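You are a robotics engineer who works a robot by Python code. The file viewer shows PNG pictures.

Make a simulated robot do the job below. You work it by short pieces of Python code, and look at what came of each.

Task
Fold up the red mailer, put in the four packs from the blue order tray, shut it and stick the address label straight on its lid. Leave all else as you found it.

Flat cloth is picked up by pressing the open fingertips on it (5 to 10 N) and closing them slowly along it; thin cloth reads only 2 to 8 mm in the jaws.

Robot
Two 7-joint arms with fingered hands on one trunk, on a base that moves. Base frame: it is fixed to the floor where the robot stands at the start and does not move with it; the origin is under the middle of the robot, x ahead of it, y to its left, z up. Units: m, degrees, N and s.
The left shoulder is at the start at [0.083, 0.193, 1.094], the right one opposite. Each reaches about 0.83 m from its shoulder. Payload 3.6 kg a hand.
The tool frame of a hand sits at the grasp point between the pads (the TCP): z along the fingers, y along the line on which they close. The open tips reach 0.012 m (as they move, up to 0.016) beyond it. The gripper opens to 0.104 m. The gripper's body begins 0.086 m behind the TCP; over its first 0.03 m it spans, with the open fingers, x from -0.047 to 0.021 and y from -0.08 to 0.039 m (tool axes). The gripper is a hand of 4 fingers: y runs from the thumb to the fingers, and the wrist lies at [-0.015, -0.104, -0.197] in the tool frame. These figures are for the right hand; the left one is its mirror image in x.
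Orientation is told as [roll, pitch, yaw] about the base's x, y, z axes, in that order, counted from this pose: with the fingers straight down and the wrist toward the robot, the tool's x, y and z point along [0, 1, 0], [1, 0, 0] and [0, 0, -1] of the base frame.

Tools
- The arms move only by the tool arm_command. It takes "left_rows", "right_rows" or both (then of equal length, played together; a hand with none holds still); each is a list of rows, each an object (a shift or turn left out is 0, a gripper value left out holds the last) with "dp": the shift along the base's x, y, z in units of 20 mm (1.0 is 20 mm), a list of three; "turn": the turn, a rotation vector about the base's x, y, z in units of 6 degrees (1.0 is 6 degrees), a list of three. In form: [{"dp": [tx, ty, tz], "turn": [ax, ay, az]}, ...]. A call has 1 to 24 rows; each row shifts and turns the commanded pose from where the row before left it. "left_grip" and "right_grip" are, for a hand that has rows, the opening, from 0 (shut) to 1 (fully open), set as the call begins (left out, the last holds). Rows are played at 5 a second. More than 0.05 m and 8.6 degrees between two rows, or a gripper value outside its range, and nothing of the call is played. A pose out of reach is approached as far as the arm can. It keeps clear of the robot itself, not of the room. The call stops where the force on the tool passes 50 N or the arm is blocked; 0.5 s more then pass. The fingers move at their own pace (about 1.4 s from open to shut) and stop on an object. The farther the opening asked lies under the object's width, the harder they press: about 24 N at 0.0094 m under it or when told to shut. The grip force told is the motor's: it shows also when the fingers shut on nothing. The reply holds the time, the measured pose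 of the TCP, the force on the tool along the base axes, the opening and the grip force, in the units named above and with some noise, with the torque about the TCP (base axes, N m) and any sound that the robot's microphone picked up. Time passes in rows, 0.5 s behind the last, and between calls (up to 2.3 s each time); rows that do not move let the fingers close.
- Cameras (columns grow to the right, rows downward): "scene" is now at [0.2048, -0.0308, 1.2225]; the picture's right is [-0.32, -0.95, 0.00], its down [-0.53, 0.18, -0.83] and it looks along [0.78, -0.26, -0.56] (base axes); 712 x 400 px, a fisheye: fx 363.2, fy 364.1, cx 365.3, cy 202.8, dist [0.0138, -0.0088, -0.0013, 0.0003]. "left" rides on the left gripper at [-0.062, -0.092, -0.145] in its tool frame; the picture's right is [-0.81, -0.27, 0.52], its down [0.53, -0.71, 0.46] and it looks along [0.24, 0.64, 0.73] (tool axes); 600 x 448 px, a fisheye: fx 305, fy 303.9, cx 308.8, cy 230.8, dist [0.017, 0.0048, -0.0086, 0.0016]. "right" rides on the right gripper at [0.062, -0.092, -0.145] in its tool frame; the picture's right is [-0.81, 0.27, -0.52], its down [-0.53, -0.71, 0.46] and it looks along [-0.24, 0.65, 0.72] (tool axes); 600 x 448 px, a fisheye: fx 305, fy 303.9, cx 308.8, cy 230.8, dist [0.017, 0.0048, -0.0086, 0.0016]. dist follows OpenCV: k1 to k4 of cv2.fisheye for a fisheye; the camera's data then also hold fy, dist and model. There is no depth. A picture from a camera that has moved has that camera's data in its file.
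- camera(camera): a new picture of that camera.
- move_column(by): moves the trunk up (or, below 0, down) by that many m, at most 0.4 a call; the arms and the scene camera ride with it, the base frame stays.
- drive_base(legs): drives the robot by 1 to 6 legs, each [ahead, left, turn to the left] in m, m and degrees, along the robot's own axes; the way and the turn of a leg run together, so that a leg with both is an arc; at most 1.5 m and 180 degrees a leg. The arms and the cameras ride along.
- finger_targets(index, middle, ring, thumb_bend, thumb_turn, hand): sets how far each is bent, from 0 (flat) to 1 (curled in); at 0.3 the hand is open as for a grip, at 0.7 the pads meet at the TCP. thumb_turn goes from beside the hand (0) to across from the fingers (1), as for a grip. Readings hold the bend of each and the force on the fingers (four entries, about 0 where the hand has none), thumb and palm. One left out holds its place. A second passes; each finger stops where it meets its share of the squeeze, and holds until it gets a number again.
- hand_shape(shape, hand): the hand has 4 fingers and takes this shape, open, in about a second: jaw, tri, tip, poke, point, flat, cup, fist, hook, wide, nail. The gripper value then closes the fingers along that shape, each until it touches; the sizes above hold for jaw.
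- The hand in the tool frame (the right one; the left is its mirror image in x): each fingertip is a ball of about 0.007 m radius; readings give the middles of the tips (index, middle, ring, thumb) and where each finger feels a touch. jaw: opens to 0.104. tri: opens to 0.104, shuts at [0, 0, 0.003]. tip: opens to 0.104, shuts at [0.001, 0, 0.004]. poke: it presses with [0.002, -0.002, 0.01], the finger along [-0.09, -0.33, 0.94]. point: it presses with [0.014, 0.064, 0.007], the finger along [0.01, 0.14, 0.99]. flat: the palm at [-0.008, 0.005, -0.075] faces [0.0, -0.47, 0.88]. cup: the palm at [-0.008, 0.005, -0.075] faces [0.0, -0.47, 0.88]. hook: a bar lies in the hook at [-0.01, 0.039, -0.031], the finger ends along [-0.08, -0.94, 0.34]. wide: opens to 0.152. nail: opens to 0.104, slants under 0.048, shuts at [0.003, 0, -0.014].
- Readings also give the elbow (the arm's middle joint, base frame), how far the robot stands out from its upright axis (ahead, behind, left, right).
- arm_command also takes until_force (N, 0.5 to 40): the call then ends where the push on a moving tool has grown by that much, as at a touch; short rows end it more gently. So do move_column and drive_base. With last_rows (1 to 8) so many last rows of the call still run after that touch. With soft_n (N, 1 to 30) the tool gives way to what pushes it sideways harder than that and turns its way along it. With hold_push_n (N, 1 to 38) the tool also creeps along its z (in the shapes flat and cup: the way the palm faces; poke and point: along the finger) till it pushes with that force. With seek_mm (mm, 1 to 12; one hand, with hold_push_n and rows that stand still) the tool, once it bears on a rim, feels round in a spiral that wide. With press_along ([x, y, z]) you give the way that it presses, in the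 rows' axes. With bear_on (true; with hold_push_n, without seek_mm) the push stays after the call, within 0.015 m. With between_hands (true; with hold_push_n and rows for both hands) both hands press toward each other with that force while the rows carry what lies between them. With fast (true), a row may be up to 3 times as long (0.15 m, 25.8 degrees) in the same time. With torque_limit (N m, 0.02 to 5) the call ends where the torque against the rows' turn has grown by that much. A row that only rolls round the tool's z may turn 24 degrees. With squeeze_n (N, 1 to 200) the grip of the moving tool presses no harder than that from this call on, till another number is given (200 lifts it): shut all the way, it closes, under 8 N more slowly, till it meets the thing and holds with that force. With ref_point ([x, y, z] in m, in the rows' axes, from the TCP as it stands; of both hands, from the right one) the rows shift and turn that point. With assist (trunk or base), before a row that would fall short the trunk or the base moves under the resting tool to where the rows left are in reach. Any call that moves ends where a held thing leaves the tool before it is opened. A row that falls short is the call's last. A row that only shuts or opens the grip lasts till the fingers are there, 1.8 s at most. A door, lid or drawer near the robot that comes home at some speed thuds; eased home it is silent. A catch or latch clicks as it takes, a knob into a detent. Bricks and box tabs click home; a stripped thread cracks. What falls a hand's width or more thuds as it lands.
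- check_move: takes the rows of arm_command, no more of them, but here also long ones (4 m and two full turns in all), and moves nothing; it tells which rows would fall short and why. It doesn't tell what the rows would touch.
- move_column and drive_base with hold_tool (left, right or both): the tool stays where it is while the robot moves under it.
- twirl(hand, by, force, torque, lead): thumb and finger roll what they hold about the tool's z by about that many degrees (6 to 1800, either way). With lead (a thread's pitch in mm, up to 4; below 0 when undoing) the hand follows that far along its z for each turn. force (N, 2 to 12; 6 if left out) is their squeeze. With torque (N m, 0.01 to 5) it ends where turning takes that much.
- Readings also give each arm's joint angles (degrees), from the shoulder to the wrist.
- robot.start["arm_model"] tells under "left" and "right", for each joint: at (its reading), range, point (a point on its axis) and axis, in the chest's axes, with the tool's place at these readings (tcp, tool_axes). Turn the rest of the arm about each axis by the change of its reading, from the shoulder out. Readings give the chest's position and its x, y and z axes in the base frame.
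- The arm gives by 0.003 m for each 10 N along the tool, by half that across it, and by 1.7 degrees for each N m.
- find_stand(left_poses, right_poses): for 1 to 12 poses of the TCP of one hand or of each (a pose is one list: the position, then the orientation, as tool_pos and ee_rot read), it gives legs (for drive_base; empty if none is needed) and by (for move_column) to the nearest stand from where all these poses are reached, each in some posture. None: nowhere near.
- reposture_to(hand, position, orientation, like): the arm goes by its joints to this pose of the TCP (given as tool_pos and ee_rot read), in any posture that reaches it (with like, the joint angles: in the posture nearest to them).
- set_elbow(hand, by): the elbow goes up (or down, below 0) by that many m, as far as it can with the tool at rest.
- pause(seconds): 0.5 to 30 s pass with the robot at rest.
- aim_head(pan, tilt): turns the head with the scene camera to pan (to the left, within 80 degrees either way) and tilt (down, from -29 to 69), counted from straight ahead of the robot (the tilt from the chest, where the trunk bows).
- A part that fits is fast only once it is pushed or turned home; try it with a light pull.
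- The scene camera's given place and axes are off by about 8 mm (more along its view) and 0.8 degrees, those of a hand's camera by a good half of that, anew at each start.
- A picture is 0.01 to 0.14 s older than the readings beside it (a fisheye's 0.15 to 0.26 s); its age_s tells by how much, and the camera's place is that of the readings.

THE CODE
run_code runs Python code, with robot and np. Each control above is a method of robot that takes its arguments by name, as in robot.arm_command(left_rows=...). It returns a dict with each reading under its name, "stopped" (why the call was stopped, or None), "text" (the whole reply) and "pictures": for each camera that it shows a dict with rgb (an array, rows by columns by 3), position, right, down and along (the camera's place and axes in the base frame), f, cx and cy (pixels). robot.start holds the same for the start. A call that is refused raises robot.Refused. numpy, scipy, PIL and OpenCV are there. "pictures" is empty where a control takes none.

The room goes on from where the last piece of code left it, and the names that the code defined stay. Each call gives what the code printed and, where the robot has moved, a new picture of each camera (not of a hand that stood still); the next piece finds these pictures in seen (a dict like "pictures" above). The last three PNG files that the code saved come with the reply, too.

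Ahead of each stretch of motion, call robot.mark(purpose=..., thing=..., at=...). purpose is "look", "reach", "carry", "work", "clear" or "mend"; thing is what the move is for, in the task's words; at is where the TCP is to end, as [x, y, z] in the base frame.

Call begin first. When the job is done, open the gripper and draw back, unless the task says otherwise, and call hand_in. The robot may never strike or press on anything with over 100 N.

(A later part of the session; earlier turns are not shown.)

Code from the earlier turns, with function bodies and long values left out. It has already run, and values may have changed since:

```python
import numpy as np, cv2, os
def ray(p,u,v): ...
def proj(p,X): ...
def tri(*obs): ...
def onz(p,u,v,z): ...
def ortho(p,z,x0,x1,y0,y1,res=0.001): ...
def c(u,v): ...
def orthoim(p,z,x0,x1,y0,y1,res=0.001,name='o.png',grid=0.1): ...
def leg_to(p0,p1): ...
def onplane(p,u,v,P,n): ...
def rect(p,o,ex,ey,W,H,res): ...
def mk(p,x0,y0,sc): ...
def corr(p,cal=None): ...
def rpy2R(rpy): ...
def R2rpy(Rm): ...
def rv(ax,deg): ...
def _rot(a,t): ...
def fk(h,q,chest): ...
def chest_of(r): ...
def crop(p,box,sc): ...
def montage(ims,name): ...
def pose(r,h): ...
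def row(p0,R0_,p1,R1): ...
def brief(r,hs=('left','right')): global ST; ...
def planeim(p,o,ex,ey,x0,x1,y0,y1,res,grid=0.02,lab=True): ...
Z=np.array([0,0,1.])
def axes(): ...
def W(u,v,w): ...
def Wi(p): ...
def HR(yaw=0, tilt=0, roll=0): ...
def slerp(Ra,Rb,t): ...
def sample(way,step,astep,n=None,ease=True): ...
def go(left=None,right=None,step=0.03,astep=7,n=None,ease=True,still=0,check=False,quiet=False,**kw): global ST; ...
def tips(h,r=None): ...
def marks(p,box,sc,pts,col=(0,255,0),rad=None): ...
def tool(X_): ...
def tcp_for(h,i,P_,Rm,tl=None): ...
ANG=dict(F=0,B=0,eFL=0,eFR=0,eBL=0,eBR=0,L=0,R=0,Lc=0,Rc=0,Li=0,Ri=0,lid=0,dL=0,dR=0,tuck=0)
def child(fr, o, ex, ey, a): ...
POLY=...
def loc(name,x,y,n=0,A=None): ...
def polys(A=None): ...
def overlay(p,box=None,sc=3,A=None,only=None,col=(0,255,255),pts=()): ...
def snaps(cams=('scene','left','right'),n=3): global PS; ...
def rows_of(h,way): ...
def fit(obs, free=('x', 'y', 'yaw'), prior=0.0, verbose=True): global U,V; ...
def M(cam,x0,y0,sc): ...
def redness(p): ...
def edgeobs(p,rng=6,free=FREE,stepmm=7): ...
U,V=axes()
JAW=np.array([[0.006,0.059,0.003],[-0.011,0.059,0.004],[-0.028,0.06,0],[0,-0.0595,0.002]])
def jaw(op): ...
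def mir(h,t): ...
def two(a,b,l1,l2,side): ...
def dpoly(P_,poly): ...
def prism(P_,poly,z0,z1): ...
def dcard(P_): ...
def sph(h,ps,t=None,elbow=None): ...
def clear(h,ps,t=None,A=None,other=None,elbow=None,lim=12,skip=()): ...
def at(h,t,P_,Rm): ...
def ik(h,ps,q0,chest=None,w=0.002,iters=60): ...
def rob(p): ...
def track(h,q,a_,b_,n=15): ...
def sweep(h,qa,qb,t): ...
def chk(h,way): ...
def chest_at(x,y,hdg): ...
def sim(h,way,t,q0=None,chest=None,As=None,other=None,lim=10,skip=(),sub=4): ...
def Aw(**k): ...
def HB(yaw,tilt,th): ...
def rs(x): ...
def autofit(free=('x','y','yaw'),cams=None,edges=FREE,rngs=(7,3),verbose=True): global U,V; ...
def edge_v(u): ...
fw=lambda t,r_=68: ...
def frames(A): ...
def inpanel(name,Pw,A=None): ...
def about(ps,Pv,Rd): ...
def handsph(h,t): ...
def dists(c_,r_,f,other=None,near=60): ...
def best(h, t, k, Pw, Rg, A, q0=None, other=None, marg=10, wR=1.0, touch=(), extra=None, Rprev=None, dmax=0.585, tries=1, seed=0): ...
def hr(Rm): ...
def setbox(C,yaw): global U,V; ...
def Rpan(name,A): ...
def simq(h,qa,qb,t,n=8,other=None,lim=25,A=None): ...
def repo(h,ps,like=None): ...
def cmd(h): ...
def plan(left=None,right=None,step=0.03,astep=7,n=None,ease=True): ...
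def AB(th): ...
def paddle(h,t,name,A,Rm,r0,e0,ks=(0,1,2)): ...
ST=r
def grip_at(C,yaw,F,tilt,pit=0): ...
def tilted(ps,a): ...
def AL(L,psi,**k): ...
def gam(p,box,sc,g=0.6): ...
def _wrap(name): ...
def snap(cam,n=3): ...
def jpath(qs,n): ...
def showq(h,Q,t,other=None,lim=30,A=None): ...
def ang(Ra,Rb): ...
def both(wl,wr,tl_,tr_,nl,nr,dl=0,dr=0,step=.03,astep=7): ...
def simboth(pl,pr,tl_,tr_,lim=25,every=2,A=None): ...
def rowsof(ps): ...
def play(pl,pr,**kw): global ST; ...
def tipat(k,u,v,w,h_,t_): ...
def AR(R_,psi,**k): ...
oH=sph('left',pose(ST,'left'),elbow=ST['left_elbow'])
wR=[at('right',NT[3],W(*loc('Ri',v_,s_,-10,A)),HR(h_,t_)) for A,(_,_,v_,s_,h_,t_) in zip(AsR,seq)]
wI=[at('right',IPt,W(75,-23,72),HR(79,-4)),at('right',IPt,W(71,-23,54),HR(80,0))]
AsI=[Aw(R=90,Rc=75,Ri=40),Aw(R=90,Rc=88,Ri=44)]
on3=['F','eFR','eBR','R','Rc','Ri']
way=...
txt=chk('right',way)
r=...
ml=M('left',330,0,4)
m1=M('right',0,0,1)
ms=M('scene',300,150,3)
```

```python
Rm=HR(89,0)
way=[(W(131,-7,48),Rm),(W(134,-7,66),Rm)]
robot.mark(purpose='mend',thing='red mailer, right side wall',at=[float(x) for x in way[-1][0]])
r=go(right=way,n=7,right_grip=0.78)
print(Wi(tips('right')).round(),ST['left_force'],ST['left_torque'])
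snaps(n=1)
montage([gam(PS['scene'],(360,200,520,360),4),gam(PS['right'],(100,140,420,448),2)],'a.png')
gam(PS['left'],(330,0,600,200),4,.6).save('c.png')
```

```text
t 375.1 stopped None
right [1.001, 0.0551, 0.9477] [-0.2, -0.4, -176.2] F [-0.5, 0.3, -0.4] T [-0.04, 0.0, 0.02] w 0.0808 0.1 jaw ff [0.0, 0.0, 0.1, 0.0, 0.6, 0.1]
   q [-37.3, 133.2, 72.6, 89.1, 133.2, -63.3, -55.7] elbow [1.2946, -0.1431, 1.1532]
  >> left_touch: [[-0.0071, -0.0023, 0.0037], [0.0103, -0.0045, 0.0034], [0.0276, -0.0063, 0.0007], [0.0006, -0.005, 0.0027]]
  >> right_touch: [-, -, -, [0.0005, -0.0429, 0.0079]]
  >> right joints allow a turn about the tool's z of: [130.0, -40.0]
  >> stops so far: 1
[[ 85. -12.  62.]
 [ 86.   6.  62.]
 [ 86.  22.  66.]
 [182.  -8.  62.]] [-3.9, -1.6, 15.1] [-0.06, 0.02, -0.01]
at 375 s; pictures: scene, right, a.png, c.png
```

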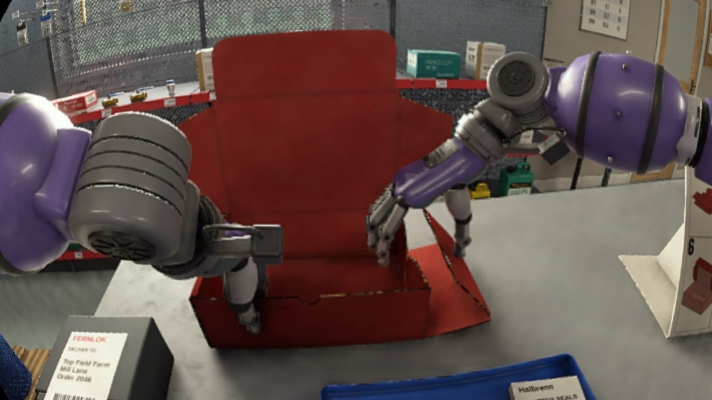

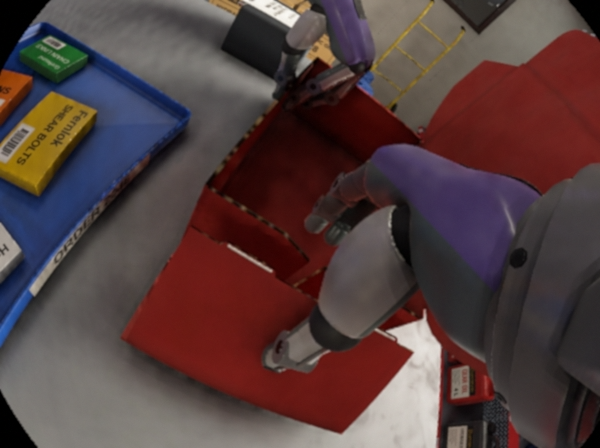

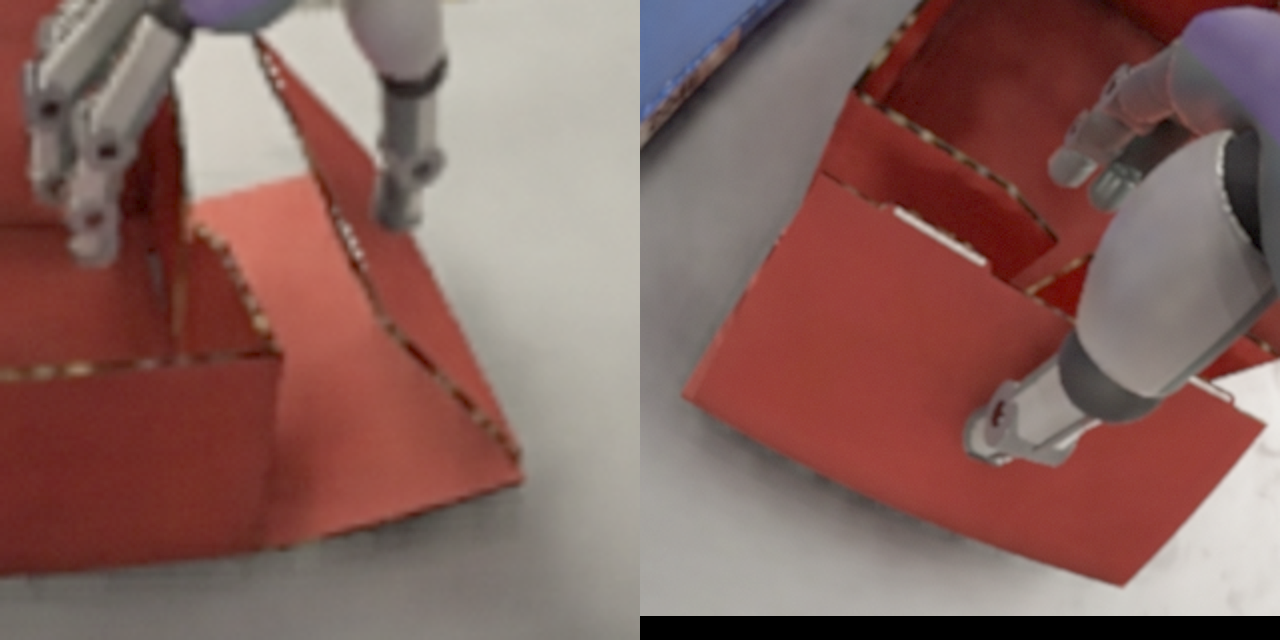

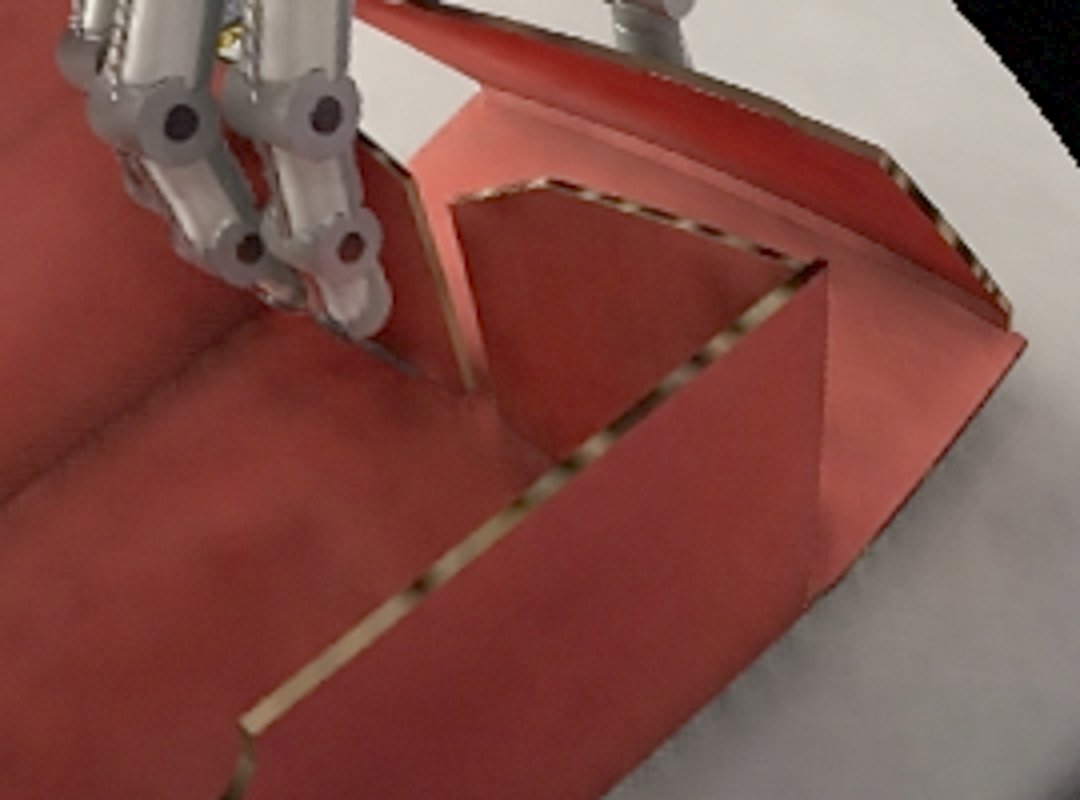

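```python
ml=M('left',330,0,4);m1=M('right',0,0,1);ms=M('scene',360,200,4)
ANG.update(R=10,Rc=85,Ri=33)
fit([(ml(1026,342),'R',-82.5,83),(ml(882,150),'Ri',-76,77.5),(ml(482,92),'R',82.5,83),(m1(122,338),'R',-82.5,83),(m1(191,226),'Ri',-76,77.5),(m1(413,352),'Ri',76,77.5),(m1(342,433),'R',82.5,83),(ms(522,480),'R',-82.5,83),(ms(386,322),'Ri',-76,77.5),(ms(256,38),'Ri',76,77.5),
 (ml(826,262),'F',122,81),(ml(244,722),'F',11,81),(m1(208,185),'F',122,81),(ms(281,354),'F',122,81),(ms(268,546),'F',122,0)],free=('x','y','yaw','R','Rc','Ri'),prior=.05)
print(loc('Ri',0,0).round(),loc('Ri',0,77.5).round(),inpanel('Ri',tips('right')[3]).round(),Wi(tips('right')).round())
OJ=np.array(ST['right_fingertips']);print(OJ)
q0=np.array(ST['right_joint angles'])
for hd_,tl_,ro_ in ((0,15,45),(15,15,45),(30,15,40),(0,10,55),(20,25,35),(40,25,30),(10,5,40)):
    Rm=HR(hd_,tl_,ro_);ps=at('right',OJ[3],W(212,-45,13),Rm);sh_=Rm@np.array([0,-.15,.99]);print((hd_,tl_,ro_),'shaft',(np.array([U,V,Z])@sh_).round(2),end=' ')
    sim('right',[ps],OJ,As=[Aw(R=15,Rc=80,Ri=30)],lim=25,sub=10,skip=('base',))
```

```text
{'C': array([0.8688, 0.05  , 0.8822]), 'yaw': np.float64(94.82754221444436)} {'R': np.float64(12.0), 'Rc': np.float64(92.0), 'Ri': np.float64(27.1)} res [-2.9 -2.  -1.3 -0.2 -3.8  0.3 -6.2  0.  -8.9  0.1 -1.1  0.4 -1.9  0.7 -1.  -1.5 -1.1 -0.8 -2.8 -2.6 -4.  -2.5  0.3 -0.7 -6.7 -2.8 -0.8 -1.2 -5.5  0.4]
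[203.   0.  24.] [152.   0.  82.] [-7. 44. -8.] [[ 84. -12.  62.]
 [ 84.   6.  62.]
 [ 84.  23.  66.]
 [180.  -7.  62.]]
[[ 0.0066  0.0481  0.0038]
 [-0.0114  0.0481  0.004 ]
 [-0.0279  0.0485 -0.0001]
 [ 0.0004 -0.0483  0.003 ]]
(0, 15, 45) shaft [-0.7   0.11 -0.7 ] 0 [-40  98  58 121  41 -15  99] err 0 d 0.346 [ 1.41 -0.29  1.09] {'th-R': 7, 't3-R': 2, 't0-R': 18, 'f0-Rc': 23, 'th-Rc': 6, 't3-Rc': 3, 't1-Rc': 24, 't0-Rc': 13, 'f0-Ri': 23, 'th-Ri': 9, 't3-Ri': 10, 't0-Ri': 13, 't2-table': 8, 'f1-table': 24, 'f2-table': 15, 'th-table': 15, 't3-table': 7, 't1-table': 16}
(15, 15, 45) shaft [-0.71 -0.07 -0.7 ] 0 [-38 103  55 111 135 -13   1] err 0 d 0.391 [ 1.4  -0.26  1.1 ] {'t2-R': 16, 'f1-R': 10, 'f2-R': 22, 'f0-R': 13, 'th-R': 8, 't3-R': 2, 't1-R': 1, 't0-R': 6, 't2-Rc': 15, 'f1-Rc': 7, 'f2-Rc': 20, 'f0-Rc': 6, 'th-Rc': 6, 't3-Rc': 3, 't1-Rc': -1, 't0-Rc': 0, 't2-Ri': 20, 'f1-Ri': 7, 'f2-Ri': 23, 'f0-Ri': 2, 'th-Ri': 10, 't3-Ri': 10, 't1-Ri': 4, 't0-Ri': -7, 't2-table': 8, 'f1-table': 24, 'f2-table': 15, 'th-table': 15, 't3-table': 7, 't1-table': 16, 'arm-card': 24}
(30, 15, 40) shaft [-0.61 -0.22 -0.76] 0 [-46 108  66 102 147 -28 -20] err 0 d 0.424 [ 1.38 -0.24  1.09] {'t2-R': -5, 'f1-R': 5, 'f2-R': -4, 'f0-R': 20, 'th-R': 7, 't3-R': 2, 't1-R': -1, 't0-R': 14, 't2-Rc': -1, 'f1-Rc': 4, 'f2-Rc': -7, 'f0-Rc': 20, 'th-Rc': 6, 't3-Rc': 3, 't1-Rc': 10, 't0-Rc': 22, 't2-Ri': 5, 'f1-Ri': -7, 'f2-Ri': -3, 'f0-Ri': -8, 'th-Ri': 9, 't3-Ri': 10, 't1-Ri': 9, 't0-Ri': 12, 't2-table': 11, 'f2-table': 19, 'th-table': 15, 't3-table': 7, 't1-table': 19, 'arm-card': 10}
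(0, 10, 55) shaft [-0.82  0.02 -0.57] 0 [-31 101  44 114 137  -3  10] err 0 d 0.376 [ 1.4  -0.28  1.1 ] {'f0-R': 21, 'th-R': 9, 't3-R': 2, 't1-R': 21, 't0-R': 12, 'f0-Rc': 18, 'th-Rc': 7, 't3-Rc': 3, 't1-Rc': 20, 't0-Rc': 9, 'f0-Ri': 18, 'th-Ri': 11, 't3-Ri': 10, 't1-Ri': 25, 't0-Ri': 10, 't2-table': -4, 'f1-table': 13, 'f2-table': 2, 'th-table': 14, 't3-table': 7, 't1-table': 7, 't0-table': 22}
(20, 25, 35) shaft [-0.61  0.08 -0.79] 0 [ -6 112  16 118 105   8  28] err 0 d 0.360 [ 1.38 -0.26  1.16] {'t2-R': 19, 'f1-R': 22, 'th-R': 7, 't3-R': 2, 't1-R': 12, 't0-R': 21, 't2-Rc': 16, 'f1-Rc': 16, 'f2-Rc': 24, 'f0-Rc': 22, 'th-Rc': 5, 't3-Rc': 3, 't1-Rc': 5, 't0-Rc': 14, 't2-Ri': 16, 'f1-Ri': 14, 'f2-Ri': 24, 'f0-Ri': 9, 'th-Ri': 8, 't3-Ri': 10, 't1-Ri': 5, 't0-Ri': -1, 'th-table': 15, 't3-table': 7}
(40, 25, 30) shaft [-0.55 -0.09 -0.83] 0 [-49 105  70 106 147 -24 -33] err 0 d 0.407 [ 1.39 -0.25  1.09] {'t2-R': 11, 'f2-R': 18, 'th-R': 7, 't3-R': 2, 't1-R': 19, 't2-Rc': 7, 'f1-Rc': 22, 'f2-Rc': 11, 'th-Rc': 5, 't3-Rc': 3, 't1-Rc': 21, 't2-Ri': -3, 'f1-Ri': -4, 'f2-Ri': -5, 'f0-Ri': -8, 'th-Ri': 8, 't3-Ri': 10, 't1-Ri': 5, 't0-Ri': 10, 'th-table': 16, 't3-table': 7, 'arm-card': 21}
(10, 5, 40) shaft [-0.62 -0.17 -0.77] 0 [-29 108  48 109 121 -20  18] err 0 d 0.398 [ 1.39 -0.24  1.12] {'t2-R': 18, 'f1-R': 3, 'f2-R': 20, 'f0-R': 2, 'th-R': 7, 't3-R': 2, 't1-R': 2, 't0-R': -4, 't2-Rc': 18, 'f1-Rc': 2, 'f2-Rc': 19, 'f0-Rc': -5, 'th-Rc': 5, 't3-Rc': 3, 't1-Rc': 4, 't0-Rc': 1, 'f1-Ri': 7, 'f2-Ri': 24, 'f0-Ri': -8, 'th-Ri': 8, 't3-Ri': 10, 't1-Ri': 11, 't0-Ri': 2, 't2-table': -2, 'f1-table': 14, 'f2-table': 6, 'th-table': 16, 't3-table': 7, 't1-table': 6, 't0-table': 18}
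at 375 s; pictures: none, as the robot has not moved
```

```python
A=Aw(R=16,Rc=87,Ri=27);print(loc('Ri',0,77.5,0,A).round(),loc('R',0,83,-2,A).round())
f_=frames(A);res=[]
for op,nmop in((JAW,'open'),):
  nm,c0,r0=handsph('right',op);nm=np.array(nm);msk=~np.isin(nm,['th','t3'])
  shaft=op[3]-np.array([.003,-.03,-.097]);shaft/=np.linalg.norm(shaft)
  for hd_ in range(40,91,10):
    for tl_ in range(30,61,5):
      for ro_ in range(-10,41,10):
        Rm=HR(hd_,tl_,ro_);sh_=np.array([U,V,Z])@Rm@shaft;sl=np.degrees(np.arctan2(-sh_[0],-sh_[2]))
        if sl<26:continue
        ps=at('right',op[3],W(208,-25,11),Rm);c_=ps[0]+c0@Rm.T
        D=dists(c_,r0,f_);d1=min(D[k][msk].min() for k in('Ri','eFR','eBR','F','B','dR','lid','Rc'));d2=min(D['table'][msk].min(),D['tray'].min());d3=D['card'].min()
        if d1>9 and d2>25 and d3>25:res.append((round(ang(Rm,HR(88,15))),hd_,tl_,ro_,round(sl),round(d1),round(d2),round(d3)))
res.sort()
for x in res[:14]:
    ps=at('right',JAW[3],W(208,-25,11),HR(*x[1:4]));print(x,end=' ');sim('right',[ps],JAW,As=[A],lim=30,sub=8,skip=list(POLY)+['table'])
```

```text
[152.   0.  89.] [204.   0.  21.]
(30, 90, 45, 0, 28, 12, 71, 64) 0 [-66 118  93  85 164 -66 -90] err 24 d 0.487 [ 1.35 -0.19  1.06] {'arm-card': -14}
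(31, 80, 45, 0, 28, 14, 62, 47) 0 [-66 112  92  94 164 -52 -88] err 24 d 0.459 [ 1.37 -0.22  1.06] {'arm-card': -13}
(31, 90, 45, 10, 29, 12, 70, 78) 0 [-66 121  93  79 164 -69 -81] err 24 d 0.505 [ 1.34 -0.18  1.05] {'arm-card': -13}
(32, 80, 45, -10, 27, 9, 47, 41) 0 [-66 109  92  99 164 -48 -97] err 23 d 0.441 [ 1.38 -0.23  1.06] {'arm-card': -6}
(35, 90, 50, 0, 33, 15, 58, 62) 0 [-66 118  95  84 164 -67 -89] err 44 d 0.493 [ 1.35 -0.19  1.06] {'arm-card': -21}
(36, 80, 50, 0, 33, 13, 56, 42) 0 [-66 112  94  94 164 -52 -87] err 44 d 0.464 [ 1.37 -0.22  1.06] {'arm-card': -21}
(36, 90, 50, 10, 34, 12, 55, 74) 0 [-66 121  95  79 164 -70 -80] err 44 d 0.508 [ 1.34 -0.18  1.06] {'arm-card': -19}
(37, 80, 50, -10, 32, 15, 43, 35) 0 [-66 109  93  99 164 -50 -96] err 44 d 0.448 [ 1.38 -0.23  1.06] {'arm-card': -14}
(37, 90, 50, -10, 34, 14, 45, 50) 0 [-66 115  94  89 164 -64 -99] err 44 d 0.478 [ 1.36 -0.2   1.06] {'arm-card': -23}
(39, 70, 50, -10, 29, 14, 26, 31) 0 [-66 105  92 107 164 -35 -94] err 41 d 0.418 [ 1.39 -0.25  1.07] {'cam-tray': 26, 'arm-card': 4}
(40, 90, 55, 0, 38, 15, 43, 61) 0 [-66 118  96  83 164 -68 -88] err 64 d 0.499 [ 1.35 -0.19  1.06] {'arm-card': -27}
(41, 80, 55, -10, 37, 15, 32, 32) 0 [-66 110  95  98 164 -51 -96] err 64 d 0.457 [ 1.38 -0.23  1.06] {'arm-card': -22}
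(41, 80, 55, 0, 38, 13, 43, 39) 0 [-66 112  95  94 164 -53 -86] err 64 d 0.470 [ 1.37 -0.22  1.06] {'arm-card': -28}
(41, 90, 55, -10, 39, 13, 32, 51) 0 [-66 115  96  88 164 -66 -98] err 65 d 0.487 [ 1.36 -0.2   1.06] {'arm-card': -29}
at 375 s; pictures: none, as the robot has not moved
```

```python
J6=jaw(.0635);print(J6)
def AS(R_,psi=115):return Aw(R=R_,Rc=psi-27,Ri=27)
def th_at(u,v,w,*o):return at('right',J6[3],W(u,v,w),HR(*o))
A0=AS(16)
w1=[th_at(188,-8,88,89,0,0),th_at(190,-10,116,86,2,2),th_at(228,-22,114,58,6,16),th_at(244,-28,70,24,12,34),th_at(232,-28,24,8,16,43),th_at(216,-28,13,6,17,44)]
q=sim('right',w1,J6,As=[A0]*6,other=oH,lim=25,skip=('base',),sub=8)
st=[(22,(202,-28,17),(6,17,44)),(32,(194,-28,29),(6,17,43)),(46,None,(6,17,40)),(60,None,(8,20,30)),(72,None,(16,23,18)),(80,None,(42,23,8)),(86,None,(68,22,2)),(89,None,(86,20,0))]
As2=[AS(s_[0]) for s_ in st]
w2=[th_at(*(p_ if p_ else loc('R',-27,71,-10,A)),*o) for A,(_,p_,o) in zip(As2,st)]
q=sim('right',w2,J6,q0=q,As=As2,other=oH,lim=20,skip=('base',),sub=8)
print(chk('right',w1+w2))
```

```text
[[ 0.006   0.0393  0.003 ]
 [-0.011   0.0393  0.004 ]
 [-0.028   0.0393  0.    ]
 [ 0.     -0.0393  0.002 ]]
0 [-35 132  73  88 134 -68 -56] err 0 d 0.473 [ 1.3  -0.15  1.16] {'f0-eFR': 21, 't1-eFR': 18, 't0-eFR': 12, 't2-eBR': 11, 'f1-eBR': 24, 'f2-eBR': 20, 't1-eBR': 14, 't0-eBR': 23, 't3-Ri': 18}
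1 [-33 132  74  86 137 -70 -53] err 0 d 0.480 [ 1.3  -0.15  1.17] {}
2 [-31 122  70  87 139 -62 -31] err 0 d 0.474 [ 1.34 -0.19  1.16] {'t1-Ri': 25, 'f2-dR': 10, 'palm-dR': 23}
3 [-30 106  61 102 131 -35  -1] err 0 d 0.423 [ 1.39 -0.25  1.12] {'arm-card': 24}
4 [-25 101  43 114  98  -9  40] err 0 d 0.378 [ 1.4  -0.28  1.11] {'t3-R': 21, 't3-Rc': 19, 't0-Rc': 23, 't3-Ri': 22, 't0-Ri': 23, 't2-table': 17, 'f2-table': 24, 't3-table': 18}
5 [-37 101  54 117  55 -10  82] err 0 d 0.365 [ 1.4  -0.28  1.09] {'f0-R': 21, 'th-R': 11, 't3-R': 7, 't1-R': 19, 't0-R': 12, 'f0-Rc': 17, 'th-Rc': 10, 't3-Rc': 7, 't1-Rc': 18, 't0-Rc': 9, 'f0-Ri': 17, 'th-Ri': 15, 't3-Ri': 14, 't1-Ri': 22, 't0-Ri': 9, 't2-table': 6, 'f1-table': 23, 'f2-table': 13, 'th-table': 14, 't3-table': 7, 't1-table': 15}
0 [-41 101  59 118  48 -12  90] err 0 d 0.359 [ 1.4  -0.27  1.09] {'f1-R': 15, 'f0-R': 10, 'th-R': 1, 't3-R': 4, 't1-R': 9, 't0-R': 0, 'f1-Rc': 14, 'f0-Rc': 6, 'th-Rc': 2, 't3-Rc': 6, 't1-Rc': 9, 't0-Rc': -3, 'f1-Ri': 18, 'f0-Ri': 6, 'th-Ri': 9, 't3-Ri': 13, 't1-Ri': 15, 't0-Ri': -1, 't2-table': 10, 'f2-table': 17, 'th-table': 18, 't3-table': 11, 't1-table': 19}
1 [-40 102  60 120  49 -15  90] err 0 d 0.352 [ 1.4  -0.27  1.1 ] {'f1-R': 13, 'f0-R': 9, 'th-R': 0, 't3-R': 3, 't1-R': 7, 't0-R': -1, 'f1-Rc': 12, 'f0-Rc': 5, 'th-Rc': 2, 't3-Rc': 7, 't1-Rc': 8, 't0-Rc': -4, 'f1-Ri': 17, 'f0-Ri': 6, 'th-Ri': 9, 't3-Ri': 14, 't1-Ri': 15, 't0-Ri': -1}
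2 [-38 104  62 122  48 -21  91] err 0 d 0.343 [ 1.39 -0.26  1.1 ] {'f1-R': 11, 'f0-R': 7, 'th-R': -1, 't3-R': 0, 't1-R': 5, 't0-R': -2, 'f1-Rc': 10, 'f0-Rc': 5, 'th-Rc': 2, 't3-Rc': 8, 't1-Rc': 7, 't0-Rc': -5, 'f1-Ri': 17, 'f0-Ri': 5, 'th-Ri': 8, 't3-Ri': 13, 't1-Ri': 14, 't0-Ri': -2}
3 [-35 107  64 126  43 -33  92] err 0 d 0.324 [ 1.39 -0.24  1.11] {'f1-R': 13, 'f0-R': 12, 'th-R': 0, 't3-R': 0, 't1-R': 5, 't0-R': 3, 'f1-Rc': 12, 'f0-Rc': 9, 'th-Rc': 3, 't3-Rc': 8, 't1-Rc': 6, 't0-Rc': -1, 'f1-Ri': 18, 'f0-Ri': 10, 'th-Ri': 9, 't3-Ri': 13, 't1-Ri': 13, 't0-Ri': 0}
4 [-31 112  63 128  43 -36  83] err 0 d 0.319 [ 1.37 -0.23  1.13] {'t0-eBR': 18, 't2-R': 14, 'f1-R': 13, 'f0-R': 19, 'th-R': 1, 't3-R': 0, 't1-R': 3, 't0-R': 12, 't2-Rc': 14, 'f1-Rc': 11, 'f0-Rc': 14, 'th-Rc': 3, 't3-Rc': 8, 't1-Rc': 1, 't0-Rc': 5, 'f1-Ri': 13, 'f0-Ri': 14, 'th-Ri': 10, 't3-Ri': 13, 't1-Ri': 5, 't0-Ri': 4, 'f2-dR': 16}
5 [-17 120  45 118  90 -14  24] err 0 d 0.358 [ 1.35 -0.22  1.18] {'t3-eFR': 19, 't2-eBR': 13, 't1-eBR': 15, 't2-R': 15, 'th-R': 3, 't3-R': 0, 't2-Rc': 8, 'f2-Rc': 16, 'th-Rc': 5, 't3-Rc': 8, 't1-Rc': 18, 't2-Ri': 6, 'f1-Ri': 18, 'f2-Ri': 16, 'th-Ri': 12, 't3-Ri': 13, 't1-Ri': 8, 't0-Ri': 15, 'f2-dR': 18}
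6 [-39 119  73 107 134 -35 -41] err 0 d 0.405 [ 1.35 -0.19  1.13] {'th-eFR': 17, 't3-eFR': 11, 'th-R': 5, 't3-R': 0, 'th-Rc': 7, 't3-Rc': 8, 'th-Ri': 14, 't3-Ri': 13}
7 [-45 125  81  97 143 -52 -61] err 0 d 0.441 [ 1.33 -0.16  1.12] {'th-eFR': 14, 't3-eFR': 8, 'th-R': 5, 't3-R': 0, 'th-Rc': 8, 't3-Rc': 8, 'th-Ri': 15, 't3-Ri': 13}
every row is in reach
at 375 s; pictures: scene
```

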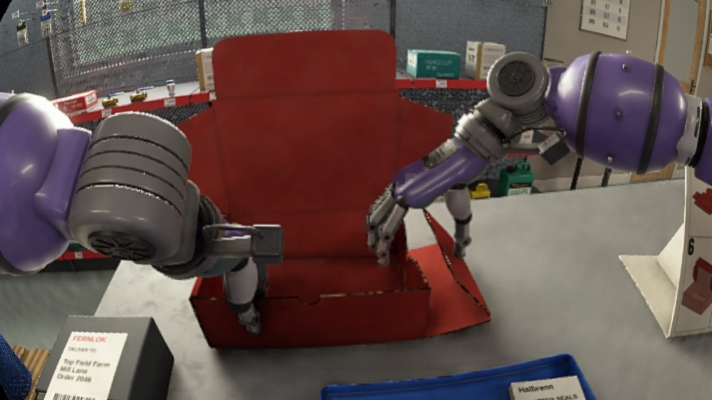

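```python
def th_at(u,v,w,*o,t=J6):return at('right',t[3],W(u,v,w),HR(*o))
w1=[th_at(186,-8,86,89,0,0,t=OJ),th_at(192,-10,116,86,2,2,t=OJ),th_at(234,-24,116,58,6,16,t=OJ),th_at(246,-36,72,22,12,34,t=OJ),th_at(236,-37,30,2,16,43,t=OJ)]
sim('right',w1,OJ,As=[A0]*5,other=oH,lim=22,skip=('base',),sub=8);print(chk('right',w1))
robot.mark(purpose='mend',thing='red mailer, right side wall',at=[float(x) for x in w1[-1][0]])
r=go(right=w1,step=.018,astep=6.5)
print(Wi(tips('right')).round(),ST['left_force'],ST['left_torque'])
ANG.update(A0)
snaps(n=2)
montage([overlay(PS['scene'],(380,180,600,370),3,only=on3,pts=tips('right')),overlay(PS['right'],(100,40,440,400),2,only=on3,pts=tips('right'))],'a.png')
overlay(PS['left'],(330,0,600,200),4,only=on3).save('c.png')
```

```text
0 [-35 133  73  88 134 -66 -55] err 0 d 0.472 [ 1.29 -0.15  1.16] {'t3-Ri': 15}
1 [-33 133  75  85 137 -70 -52] err 0 d 0.480 [ 1.3  -0.15  1.17] {}
2 [-31 123  70  86 139 -63 -31] err 0 d 0.478 [ 1.34 -0.18  1.16] {'t2-dR': 21, 'f1-dR': 21, 'f2-dR': 5, 'palm-dR': 20}
3 [-29 105  59 103 128 -34   3] err 0 d 0.418 [ 1.39 -0.26  1.12] {}
4 [-25  97  46 118  65 -14  74] err 0 d 0.361 [ 1.41 -0.29  1.1 ] {}
every row is in reach
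t 379.7 stopped None
right [1.1122, 0.0791, 0.9238] [44.5, -11.9, 85.7] F [0.4, -0.4, 0.8] T [-0.02, 0.01, 0.0] w 0.0811 0.0 jaw ff [0.1, 0.0, 0.0, 0.0, 0.0, 0.0]
   q [-23.0, 97.5, 43.6, 117.7, 64.4, -13.3, 74.5] elbow [1.4096, -0.2942, 1.0974]
  >> left_touch: [[-0.0067, -0.0021, 0.0042], [0.0104, -0.0036, 0.0039], [0.0276, -0.0053, 0.0004], [0.0005, -0.006, 0.003]]
  >> right joints allow a turn about the tool's z of: [180.0, 0.0]
  >> stops so far: 1
[[245.  56.  53.]
 [258.  56.  41.]
 [273.  56.  33.]
 [235. -38.  30.]] [-4.0, -2.4, 13.9] [0.01, 0.03, 0.04]
at 380 s; pictures: scene, right, a.png, c.png
```

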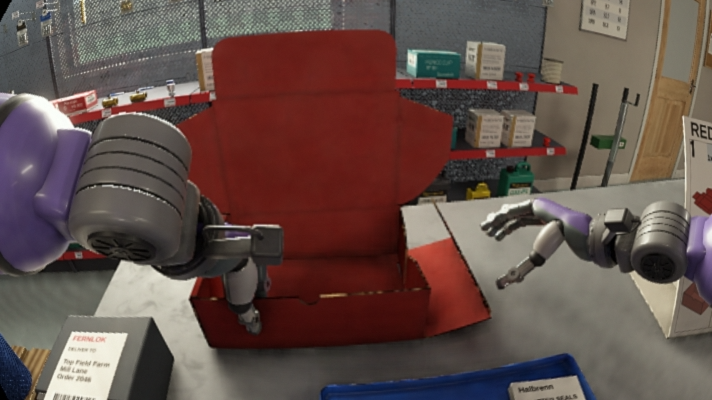

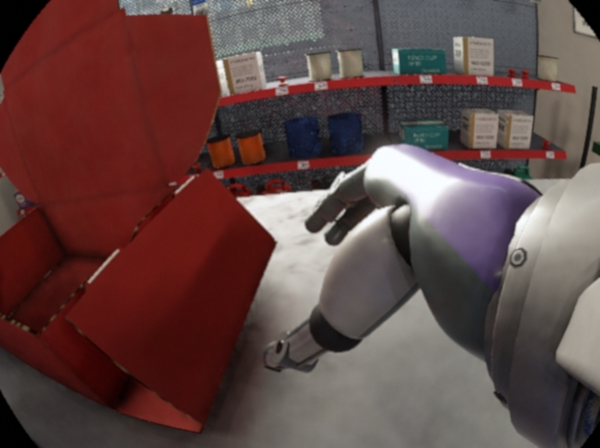

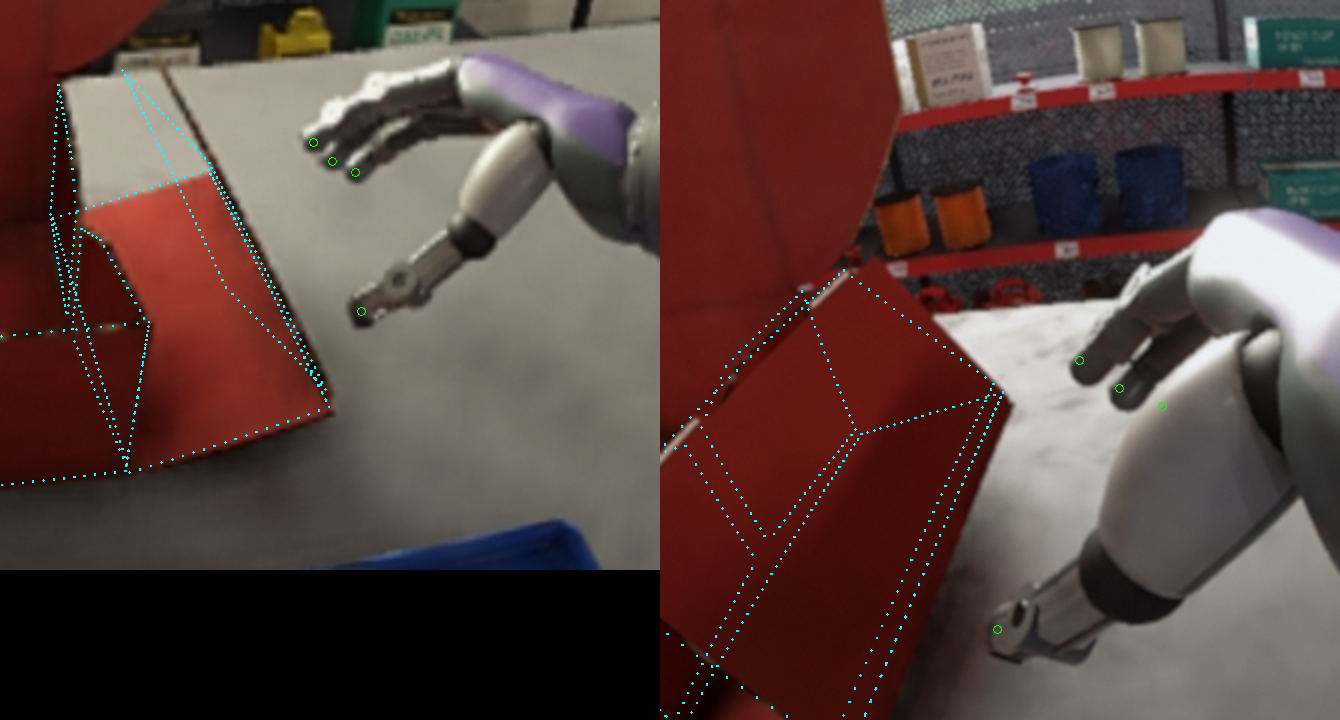

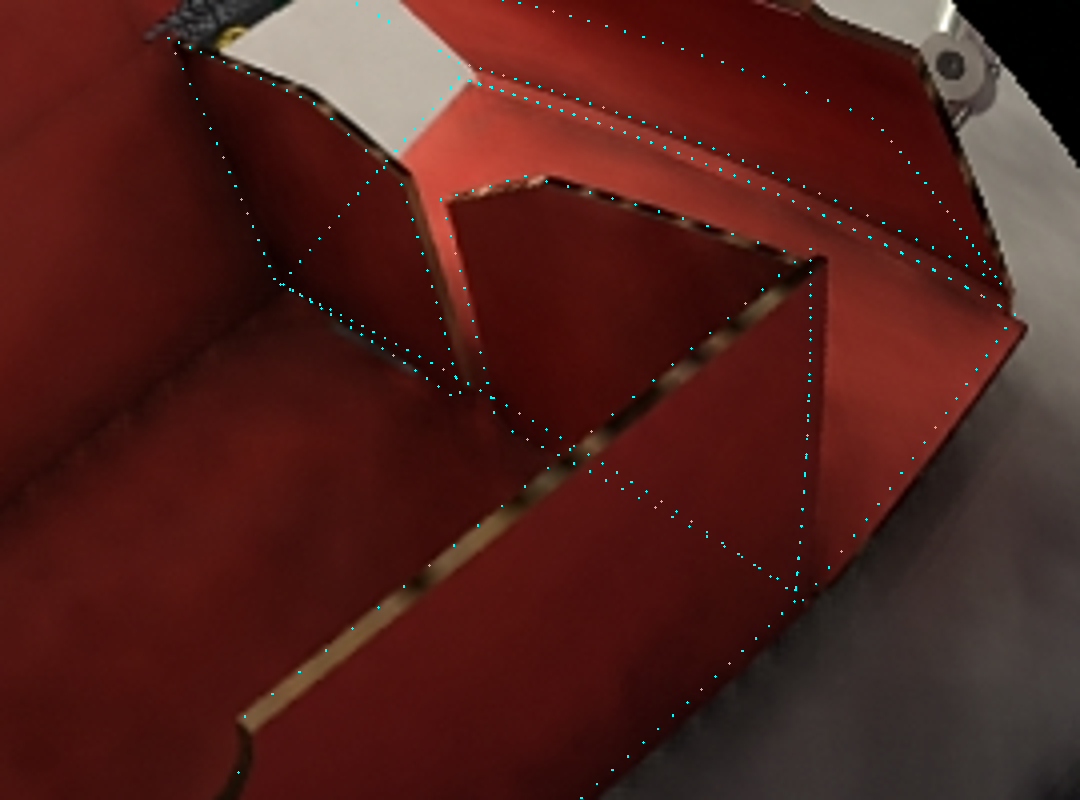

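```python
setbox([0.8705,0.0495],94.8)
def AS(R_,psi=104):return Aw(R=R_,Rc=psi-24,Ri=24)
st=[(16,(222,-30,14),(1,17,44)),(16,(209,-28,13),(0,17,44)),(23,(201,-28,17),(0,17,44)),(33,(193,-28,29),(0,17,43)),(46,None,(0,17,40)),(60,None,(3,20,30)),(72,None,(13,24,18)),(80,None,(42,25,8)),(86,None,(68,23,2)),(89,None,(86,20,0))]
As2=[AS(s_[0]) for s_ in st]
w2=[th_at(*(p_ if p_ else loc('R',-26,71,-10,A)),*o) for A,(_,p_,o) in zip(As2,st)]
q=sim('right',w2,J6,As=As2,other=oH,lim=12,skip=('base',),sub=8)
print(chk('right',w2))
ps_=[pose(ST,'right')]+sample([pose(ST,'right')]+w2[:6],.012,4,16)
print(robot.check_move(right_rows=rowsof(ps_))['text'].split('\n')[0])
```

```text
0 [-36  98  53 120  37 -14 101] err 0 d 0.351 [ 1.41 -0.29  1.09] {'t3-R': 12, 't3-Rc': 11, 't2-table': 7, 't3-table': 8}
1 [-41  99  58 122  28 -17 110] err 0 d 0.345 [ 1.4  -0.28  1.09] {'th-R': 4, 't3-R': 2, 'th-Rc': 3, 't3-Rc': 3, 't0-Rc': 8, 'th-Ri': 7, 't3-Ri': 10, 't0-Ri': 9, 't2-table': 6, 't3-table': 7}
2 [-41 100  59 122  28 -19 112] err 0 d 0.341 [ 1.4  -0.28  1.09] {'th-R': 1, 't3-R': 5, 't0-R': 6, 'f0-Rc': 12, 'th-Rc': 2, 't3-Rc': 8, 't0-Rc': 4, 'th-Ri': 8, 't0-Ri': 5, 't2-table': 10, 't3-table': 11}
3 [-38 101  58 124  31 -22 109] err 0 d 0.334 [ 1.4  -0.27  1.1 ] {'th-R': 1, 't3-R': 4, 't0-R': 4, 'f0-Rc': 11, 'th-Rc': 3, 't3-Rc': 8, 't0-Rc': 2, 'f0-Ri': 12, 'th-Ri': 8, 't0-Ri': 5}
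4 [-35 104  58 126  35 -28 107] err 0 d 0.327 [ 1.4  -0.26  1.11] {'th-R': -1, 't3-R': 0, 't0-R': 2, 'f0-Rc': 10, 'th-Rc': 1, 't3-Rc': 8, 't0-Rc': 1, 'f0-Ri': 11, 'th-Ri': 7, 't0-Ri': 5}
5 [-31 108  59 129  36 -37 102] err 0 d 0.313 [ 1.39 -0.24  1.12] {'th-R': 0, 't3-R': 0, 't1-R': 12, 't0-R': 5, 'th-Rc': 2, 't3-Rc': 8, 't0-Rc': 3, 'th-Ri': 9, 't0-Ri': 5}
6 [-27 113  57 129  37 -39  92] err 0 d 0.310 [ 1.37 -0.23  1.14] {'th-R': 1, 't3-R': 0, 't1-R': 6, 't0-R': 11, 'th-Rc': 3, 't3-Rc': 8, 't1-Rc': 5, 't0-Rc': 5, 'th-Ri': 10, 't1-Ri': 9, 't0-Ri': 4}
7 [ -5 127  28 119  69  -1  49] err 0 d 0.354 [ 1.34 -0.22  1.22] {'th-R': 3, 't3-R': 0, 't2-Rc': 9, 'th-Rc': 6, 't3-Rc': 8, 't2-Ri': 6, 't1-Ri': 6, 't0-Ri': 10}
8 [ -2 147  13 107  47  35  63] err 0 d 0.404 [ 1.25 -0.19  1.28] {'t3-eFR': 11, 'th-R': 5, 't3-R': 0, 'th-Rc': 7, 't3-Rc': 8}
9 [ -9 147  21  97  26  48  72] err 0 d 0.441 [ 1.25 -0.17  1.26] {'t3-eFR': 8, 'th-R': 5, 't3-R': 0, 'th-Rc': 8, 't3-Rc': 8}
every row is in reach
every row is in reach
at 380 s; pictures: scene
```

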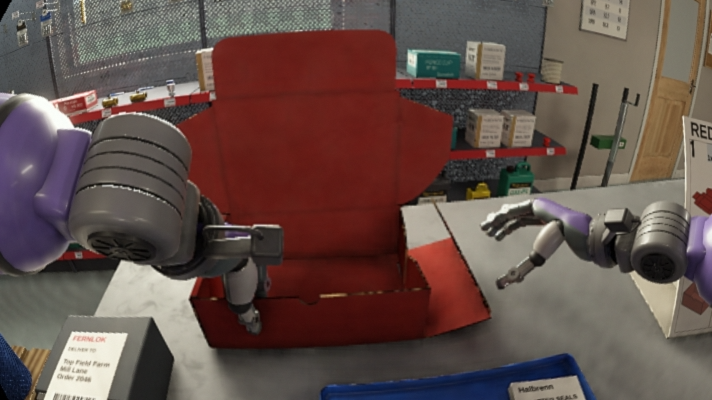

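```python
st=[(16,(222,-30,14.5),(1,17,44)),(16,(209,-28,13.5),(0,17,44)),(23,(200,-28,17),(0,17,44)),(33,(192,-28,29),(0,17,43)),(46,None,(0,17,40)),(60,None,(3,19,30))]
As2=[AS(s_[0]) for s_ in st]
w2=[th_at(*(p_ if p_ else loc('R',-26,73,-10,A)),*o) for A,(_,p_,o) in zip(As2,st)]
robot.mark(purpose='mend',thing='red mailer, right side wall',at=[float(x) for x in w2[-1][0]])
r=go(right=w2,step=.011,astep=4,right_grip=0.6,until_force=9)
print(Wi(tips('right')).round(),ST['left_force'],ST['left_torque'])
ANG.update(As2[-1])
snaps(n=2)
montage([overlay(PS['scene'],(340,160,560,360),3,only=on3,pts=tips('right')),overlay(PS['right'],(100,80,440,440),2,only=on3,pts=tips('right'))],'a.png')
overlay(PS['left'],(330,0,600,200),4,only=on3).save('c.png')
```

```text
t 384.2 stopped None
right [1.0446, 0.0746, 0.953] [31.1, -16.2, 88.5] F [0.4, -0.1, -0.9] T [0.05, -0.01, 0.08] w 0.0616 0.0 jaw ff [0.0, 0.0, 0.1, 0.0, 1.4, 0.0]
   q [-28.2, 108.5, 57.0, 127.6, 40.2, -36.1, 99.0] elbow [1.3831, -0.2447, 1.1297]
  >> left_touch: [[-0.0066, -0.0023, 0.0039], [0.0098, -0.0038, 0.0027], [0.0268, -0.0054, 0.0003], [-0.0004, -0.0057, 0.0027]]
  >> right_touch: [-, -, -, [0.0076, -0.039, -0.0019]]
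  >> right joints allow a turn about the tool's z of: [140.0, -360.0]
  >> stops so far: 1
[[172.  48.  81.]
 [188.  50.  73.]
 [204.  49.  69.]
 [171. -25.  58.]] [-4.3, -1.2, 13.7] [-0.04, 0.0, 0.07]
at 384 s; pictures: scene, right, a.png, c.png
```

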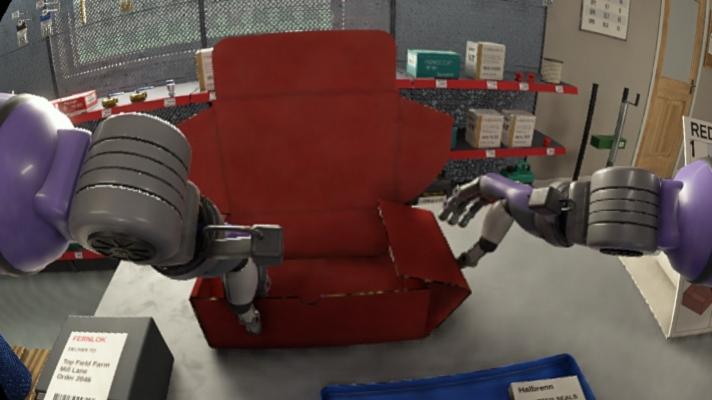

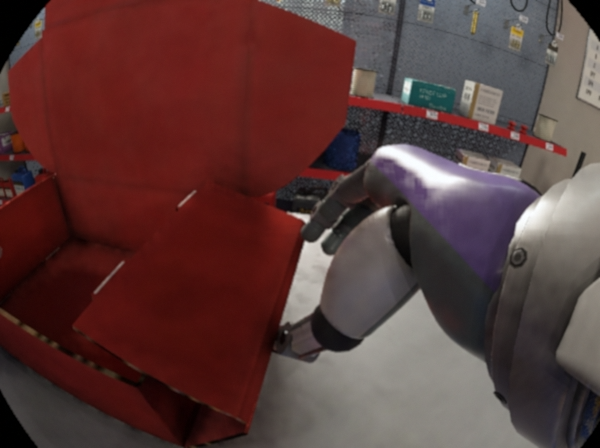

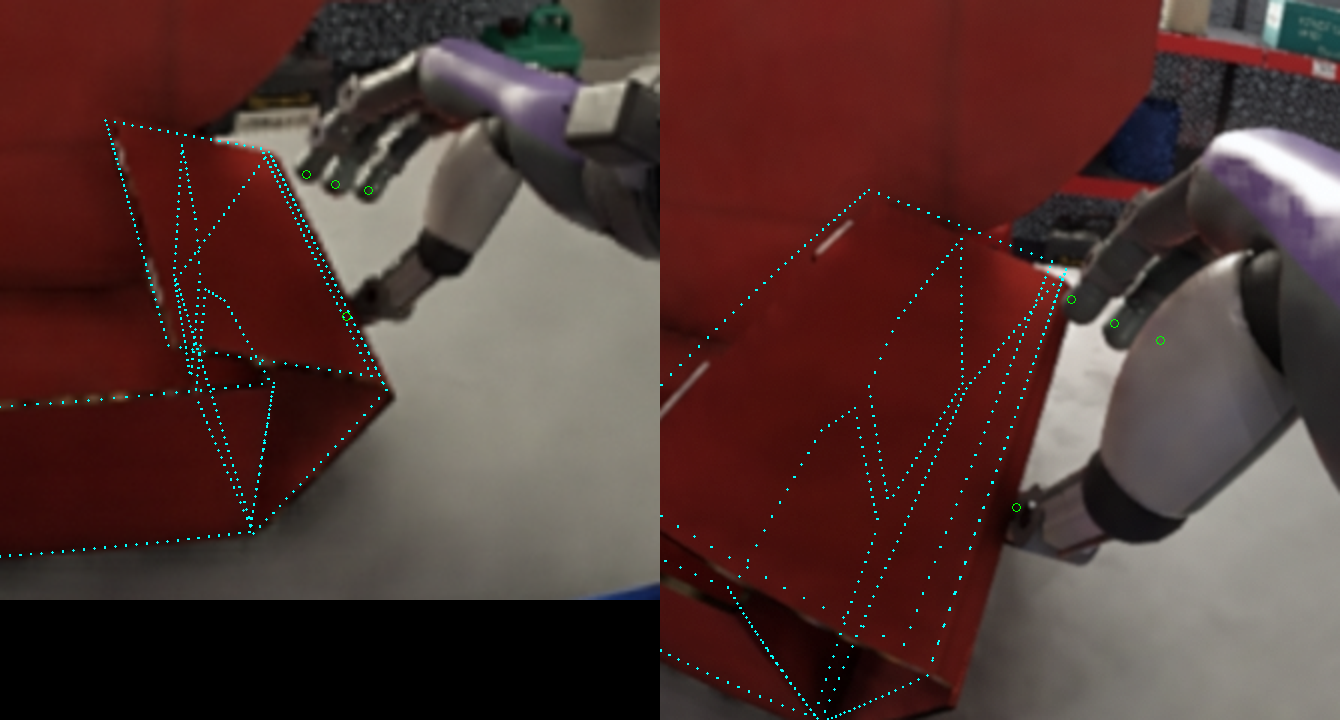

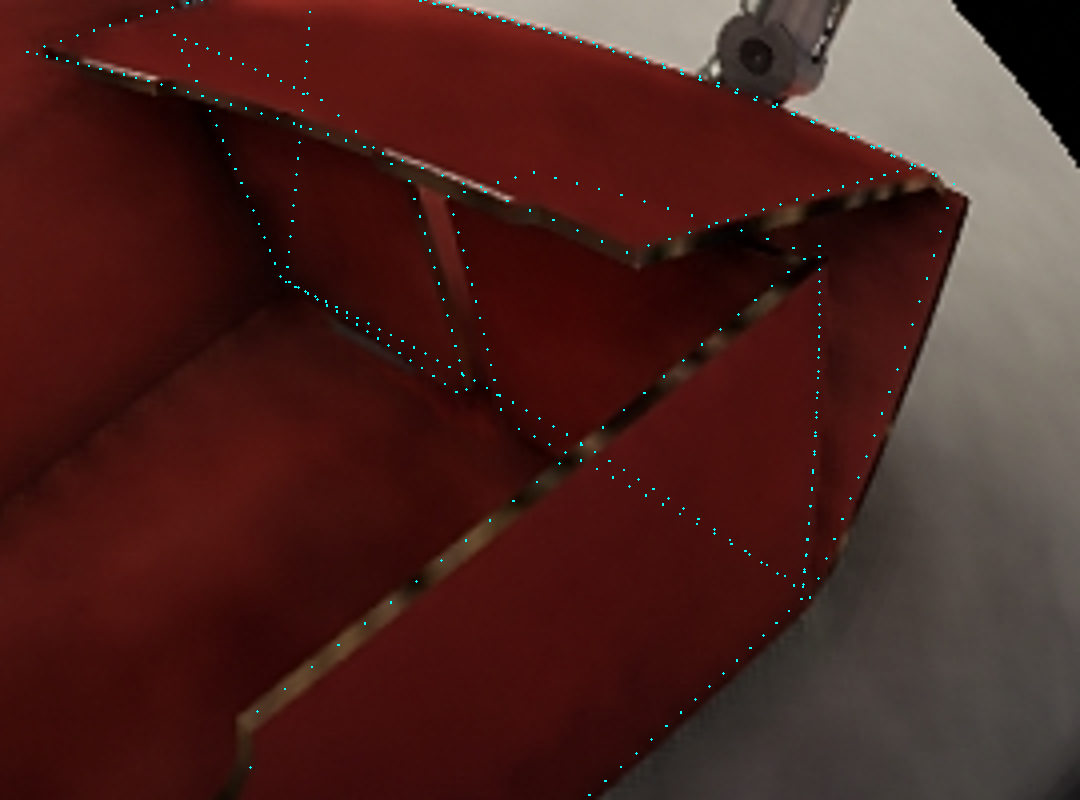

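```python
st=[(72,76,(10,21,18)),(82,77,(30,19,8)),(87,77,(55,17,2)),(89,75,(87,16,0))]
As3=[AS(s_[0]) for s_ in st]
w3=[th_at(*loc('R',v_,r_,-10,A),*o) for A,(_,r_,o),v_ in zip(As3,st,(-25,-22,-19,-16))]
q=sim('right',w3,J6,As=As3,other=oH,lim=14,skip=('base',),sub=8)
ps_=[pose(ST,'right')]+sample([pose(ST,'right')]+w3,.012,6,20)
txt=robot.check_move(right_rows=rowsof(ps_))['text'].split('\n')[0];print(txt,max(ang(a[1],b[1]) for a,b in zip(ps_,ps_[1:])))
if txt.startswith('every'):
    robot.mark(purpose='mend',thing='red mailer, right side wall',at=[float(x) for x in w3[-1][0]])
    r=play(None,ps_)
    print(Wi(tips('right')).round(),ST['left_force'],ST['left_torque'])
    ANG.update(As3[-1])
    snaps(n=2)
    montage([overlay(PS['scene'],(300,150,540,360),3,only=on3,pts=tips('right')),overlay(PS['right'],(100,80,440,440),2,only=on3,pts=tips('right'))],'a.png')
    overlay(PS['left'],(330,0,600,200),4,only=on3).save('c.png')
```

```text
0 [-24 115  56 128  42 -41  91] err 0 d 0.315 [ 1.37 -0.22  1.15] {'th-R': 1, 't3-R': 0, 't1-R': 9, 't0-R': 11, 'th-Rc': 2, 't3-Rc': 4, 't1-Rc': 8, 't0-Rc': 6, 'th-Ri': 10, 't3-Ri': 11, 't1-Ri': 13, 't0-Ri': 6}
1 [-15 122  47 121  65 -25  58] err 0 d 0.348 [ 1.35 -0.21  1.19] {'t1-eBR': 13, 't2-R': 9, 'th-R': 3, 't3-R': 0, 't2-Rc': 6, 'th-Rc': 4, 't3-Rc': 4, 't1-Rc': 7, 't2-Ri': 6, 'th-Ri': 11, 't3-Ri': 11, 't1-Ri': 4, 't0-Ri': 9, 'f2-dR': 6}
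2 [-24 124  57 111 118 -26 -14] err 0 d 0.390 [ 1.34 -0.19  1.17] {'t3-eFR': 12, 'th-R': 4, 't3-R': 0, 'th-Rc': 6, 't3-Rc': 4, 't2-Ri': 12, 'th-Ri': 13, 't3-Ri': 11, 't1-Ri': 11, 't0-Ri': 14}
3 [-42 128  77  94 143 -55 -60] err 0 d 0.454 [ 1.31 -0.15  1.13] {'t3-eFR': 9, 'th-R': 5, 't3-R': 0, 'th-Rc': 6, 't3-Rc': 5, 'th-Ri': 14, 't3-Ri': 11, 't1-Ri': 14}
every row is in reach 4.953806863748458
t 388.7 stopped None
right [0.9683, 0.044, 0.97] [-0.1, -16.2, -178.3] F [0.4, 0.2, 0.7] T [0.0, 0.02, 0.0] w 0.0629 0.2 jaw ff [0.1, 0.0, 0.0, 0.1, 1.1, 0.0]
   q [-43.4, 128.3, 79.1, 93.2, 142.0, -54.9, -60.0] elbow [1.3156, -0.1542, 1.129]
  >> left_touch: [[-0.007, -0.0013, 0.0037], [0.0111, -0.004, 0.0027], [0.0272, -0.0067, 0.0003], [0.0005, -0.0066, 0.0031]]
  >> right_touch: [-, -, -, [0.0016, -0.0314, 0.0046]]
  >> right joints allow a turn about the tool's z of: [50.0, -50.0]
  >> stops so far: 1
[[ 59. -18.  94.]
 [ 59.  -0.  95.]
 [ 61.  16. 100.]
 [133. -16.  74.]] [-2.7, -0.5, 14.5] [-0.06, -0.02, 0.0]
at 389 s; pictures: scene, right, a.png, c.png
```

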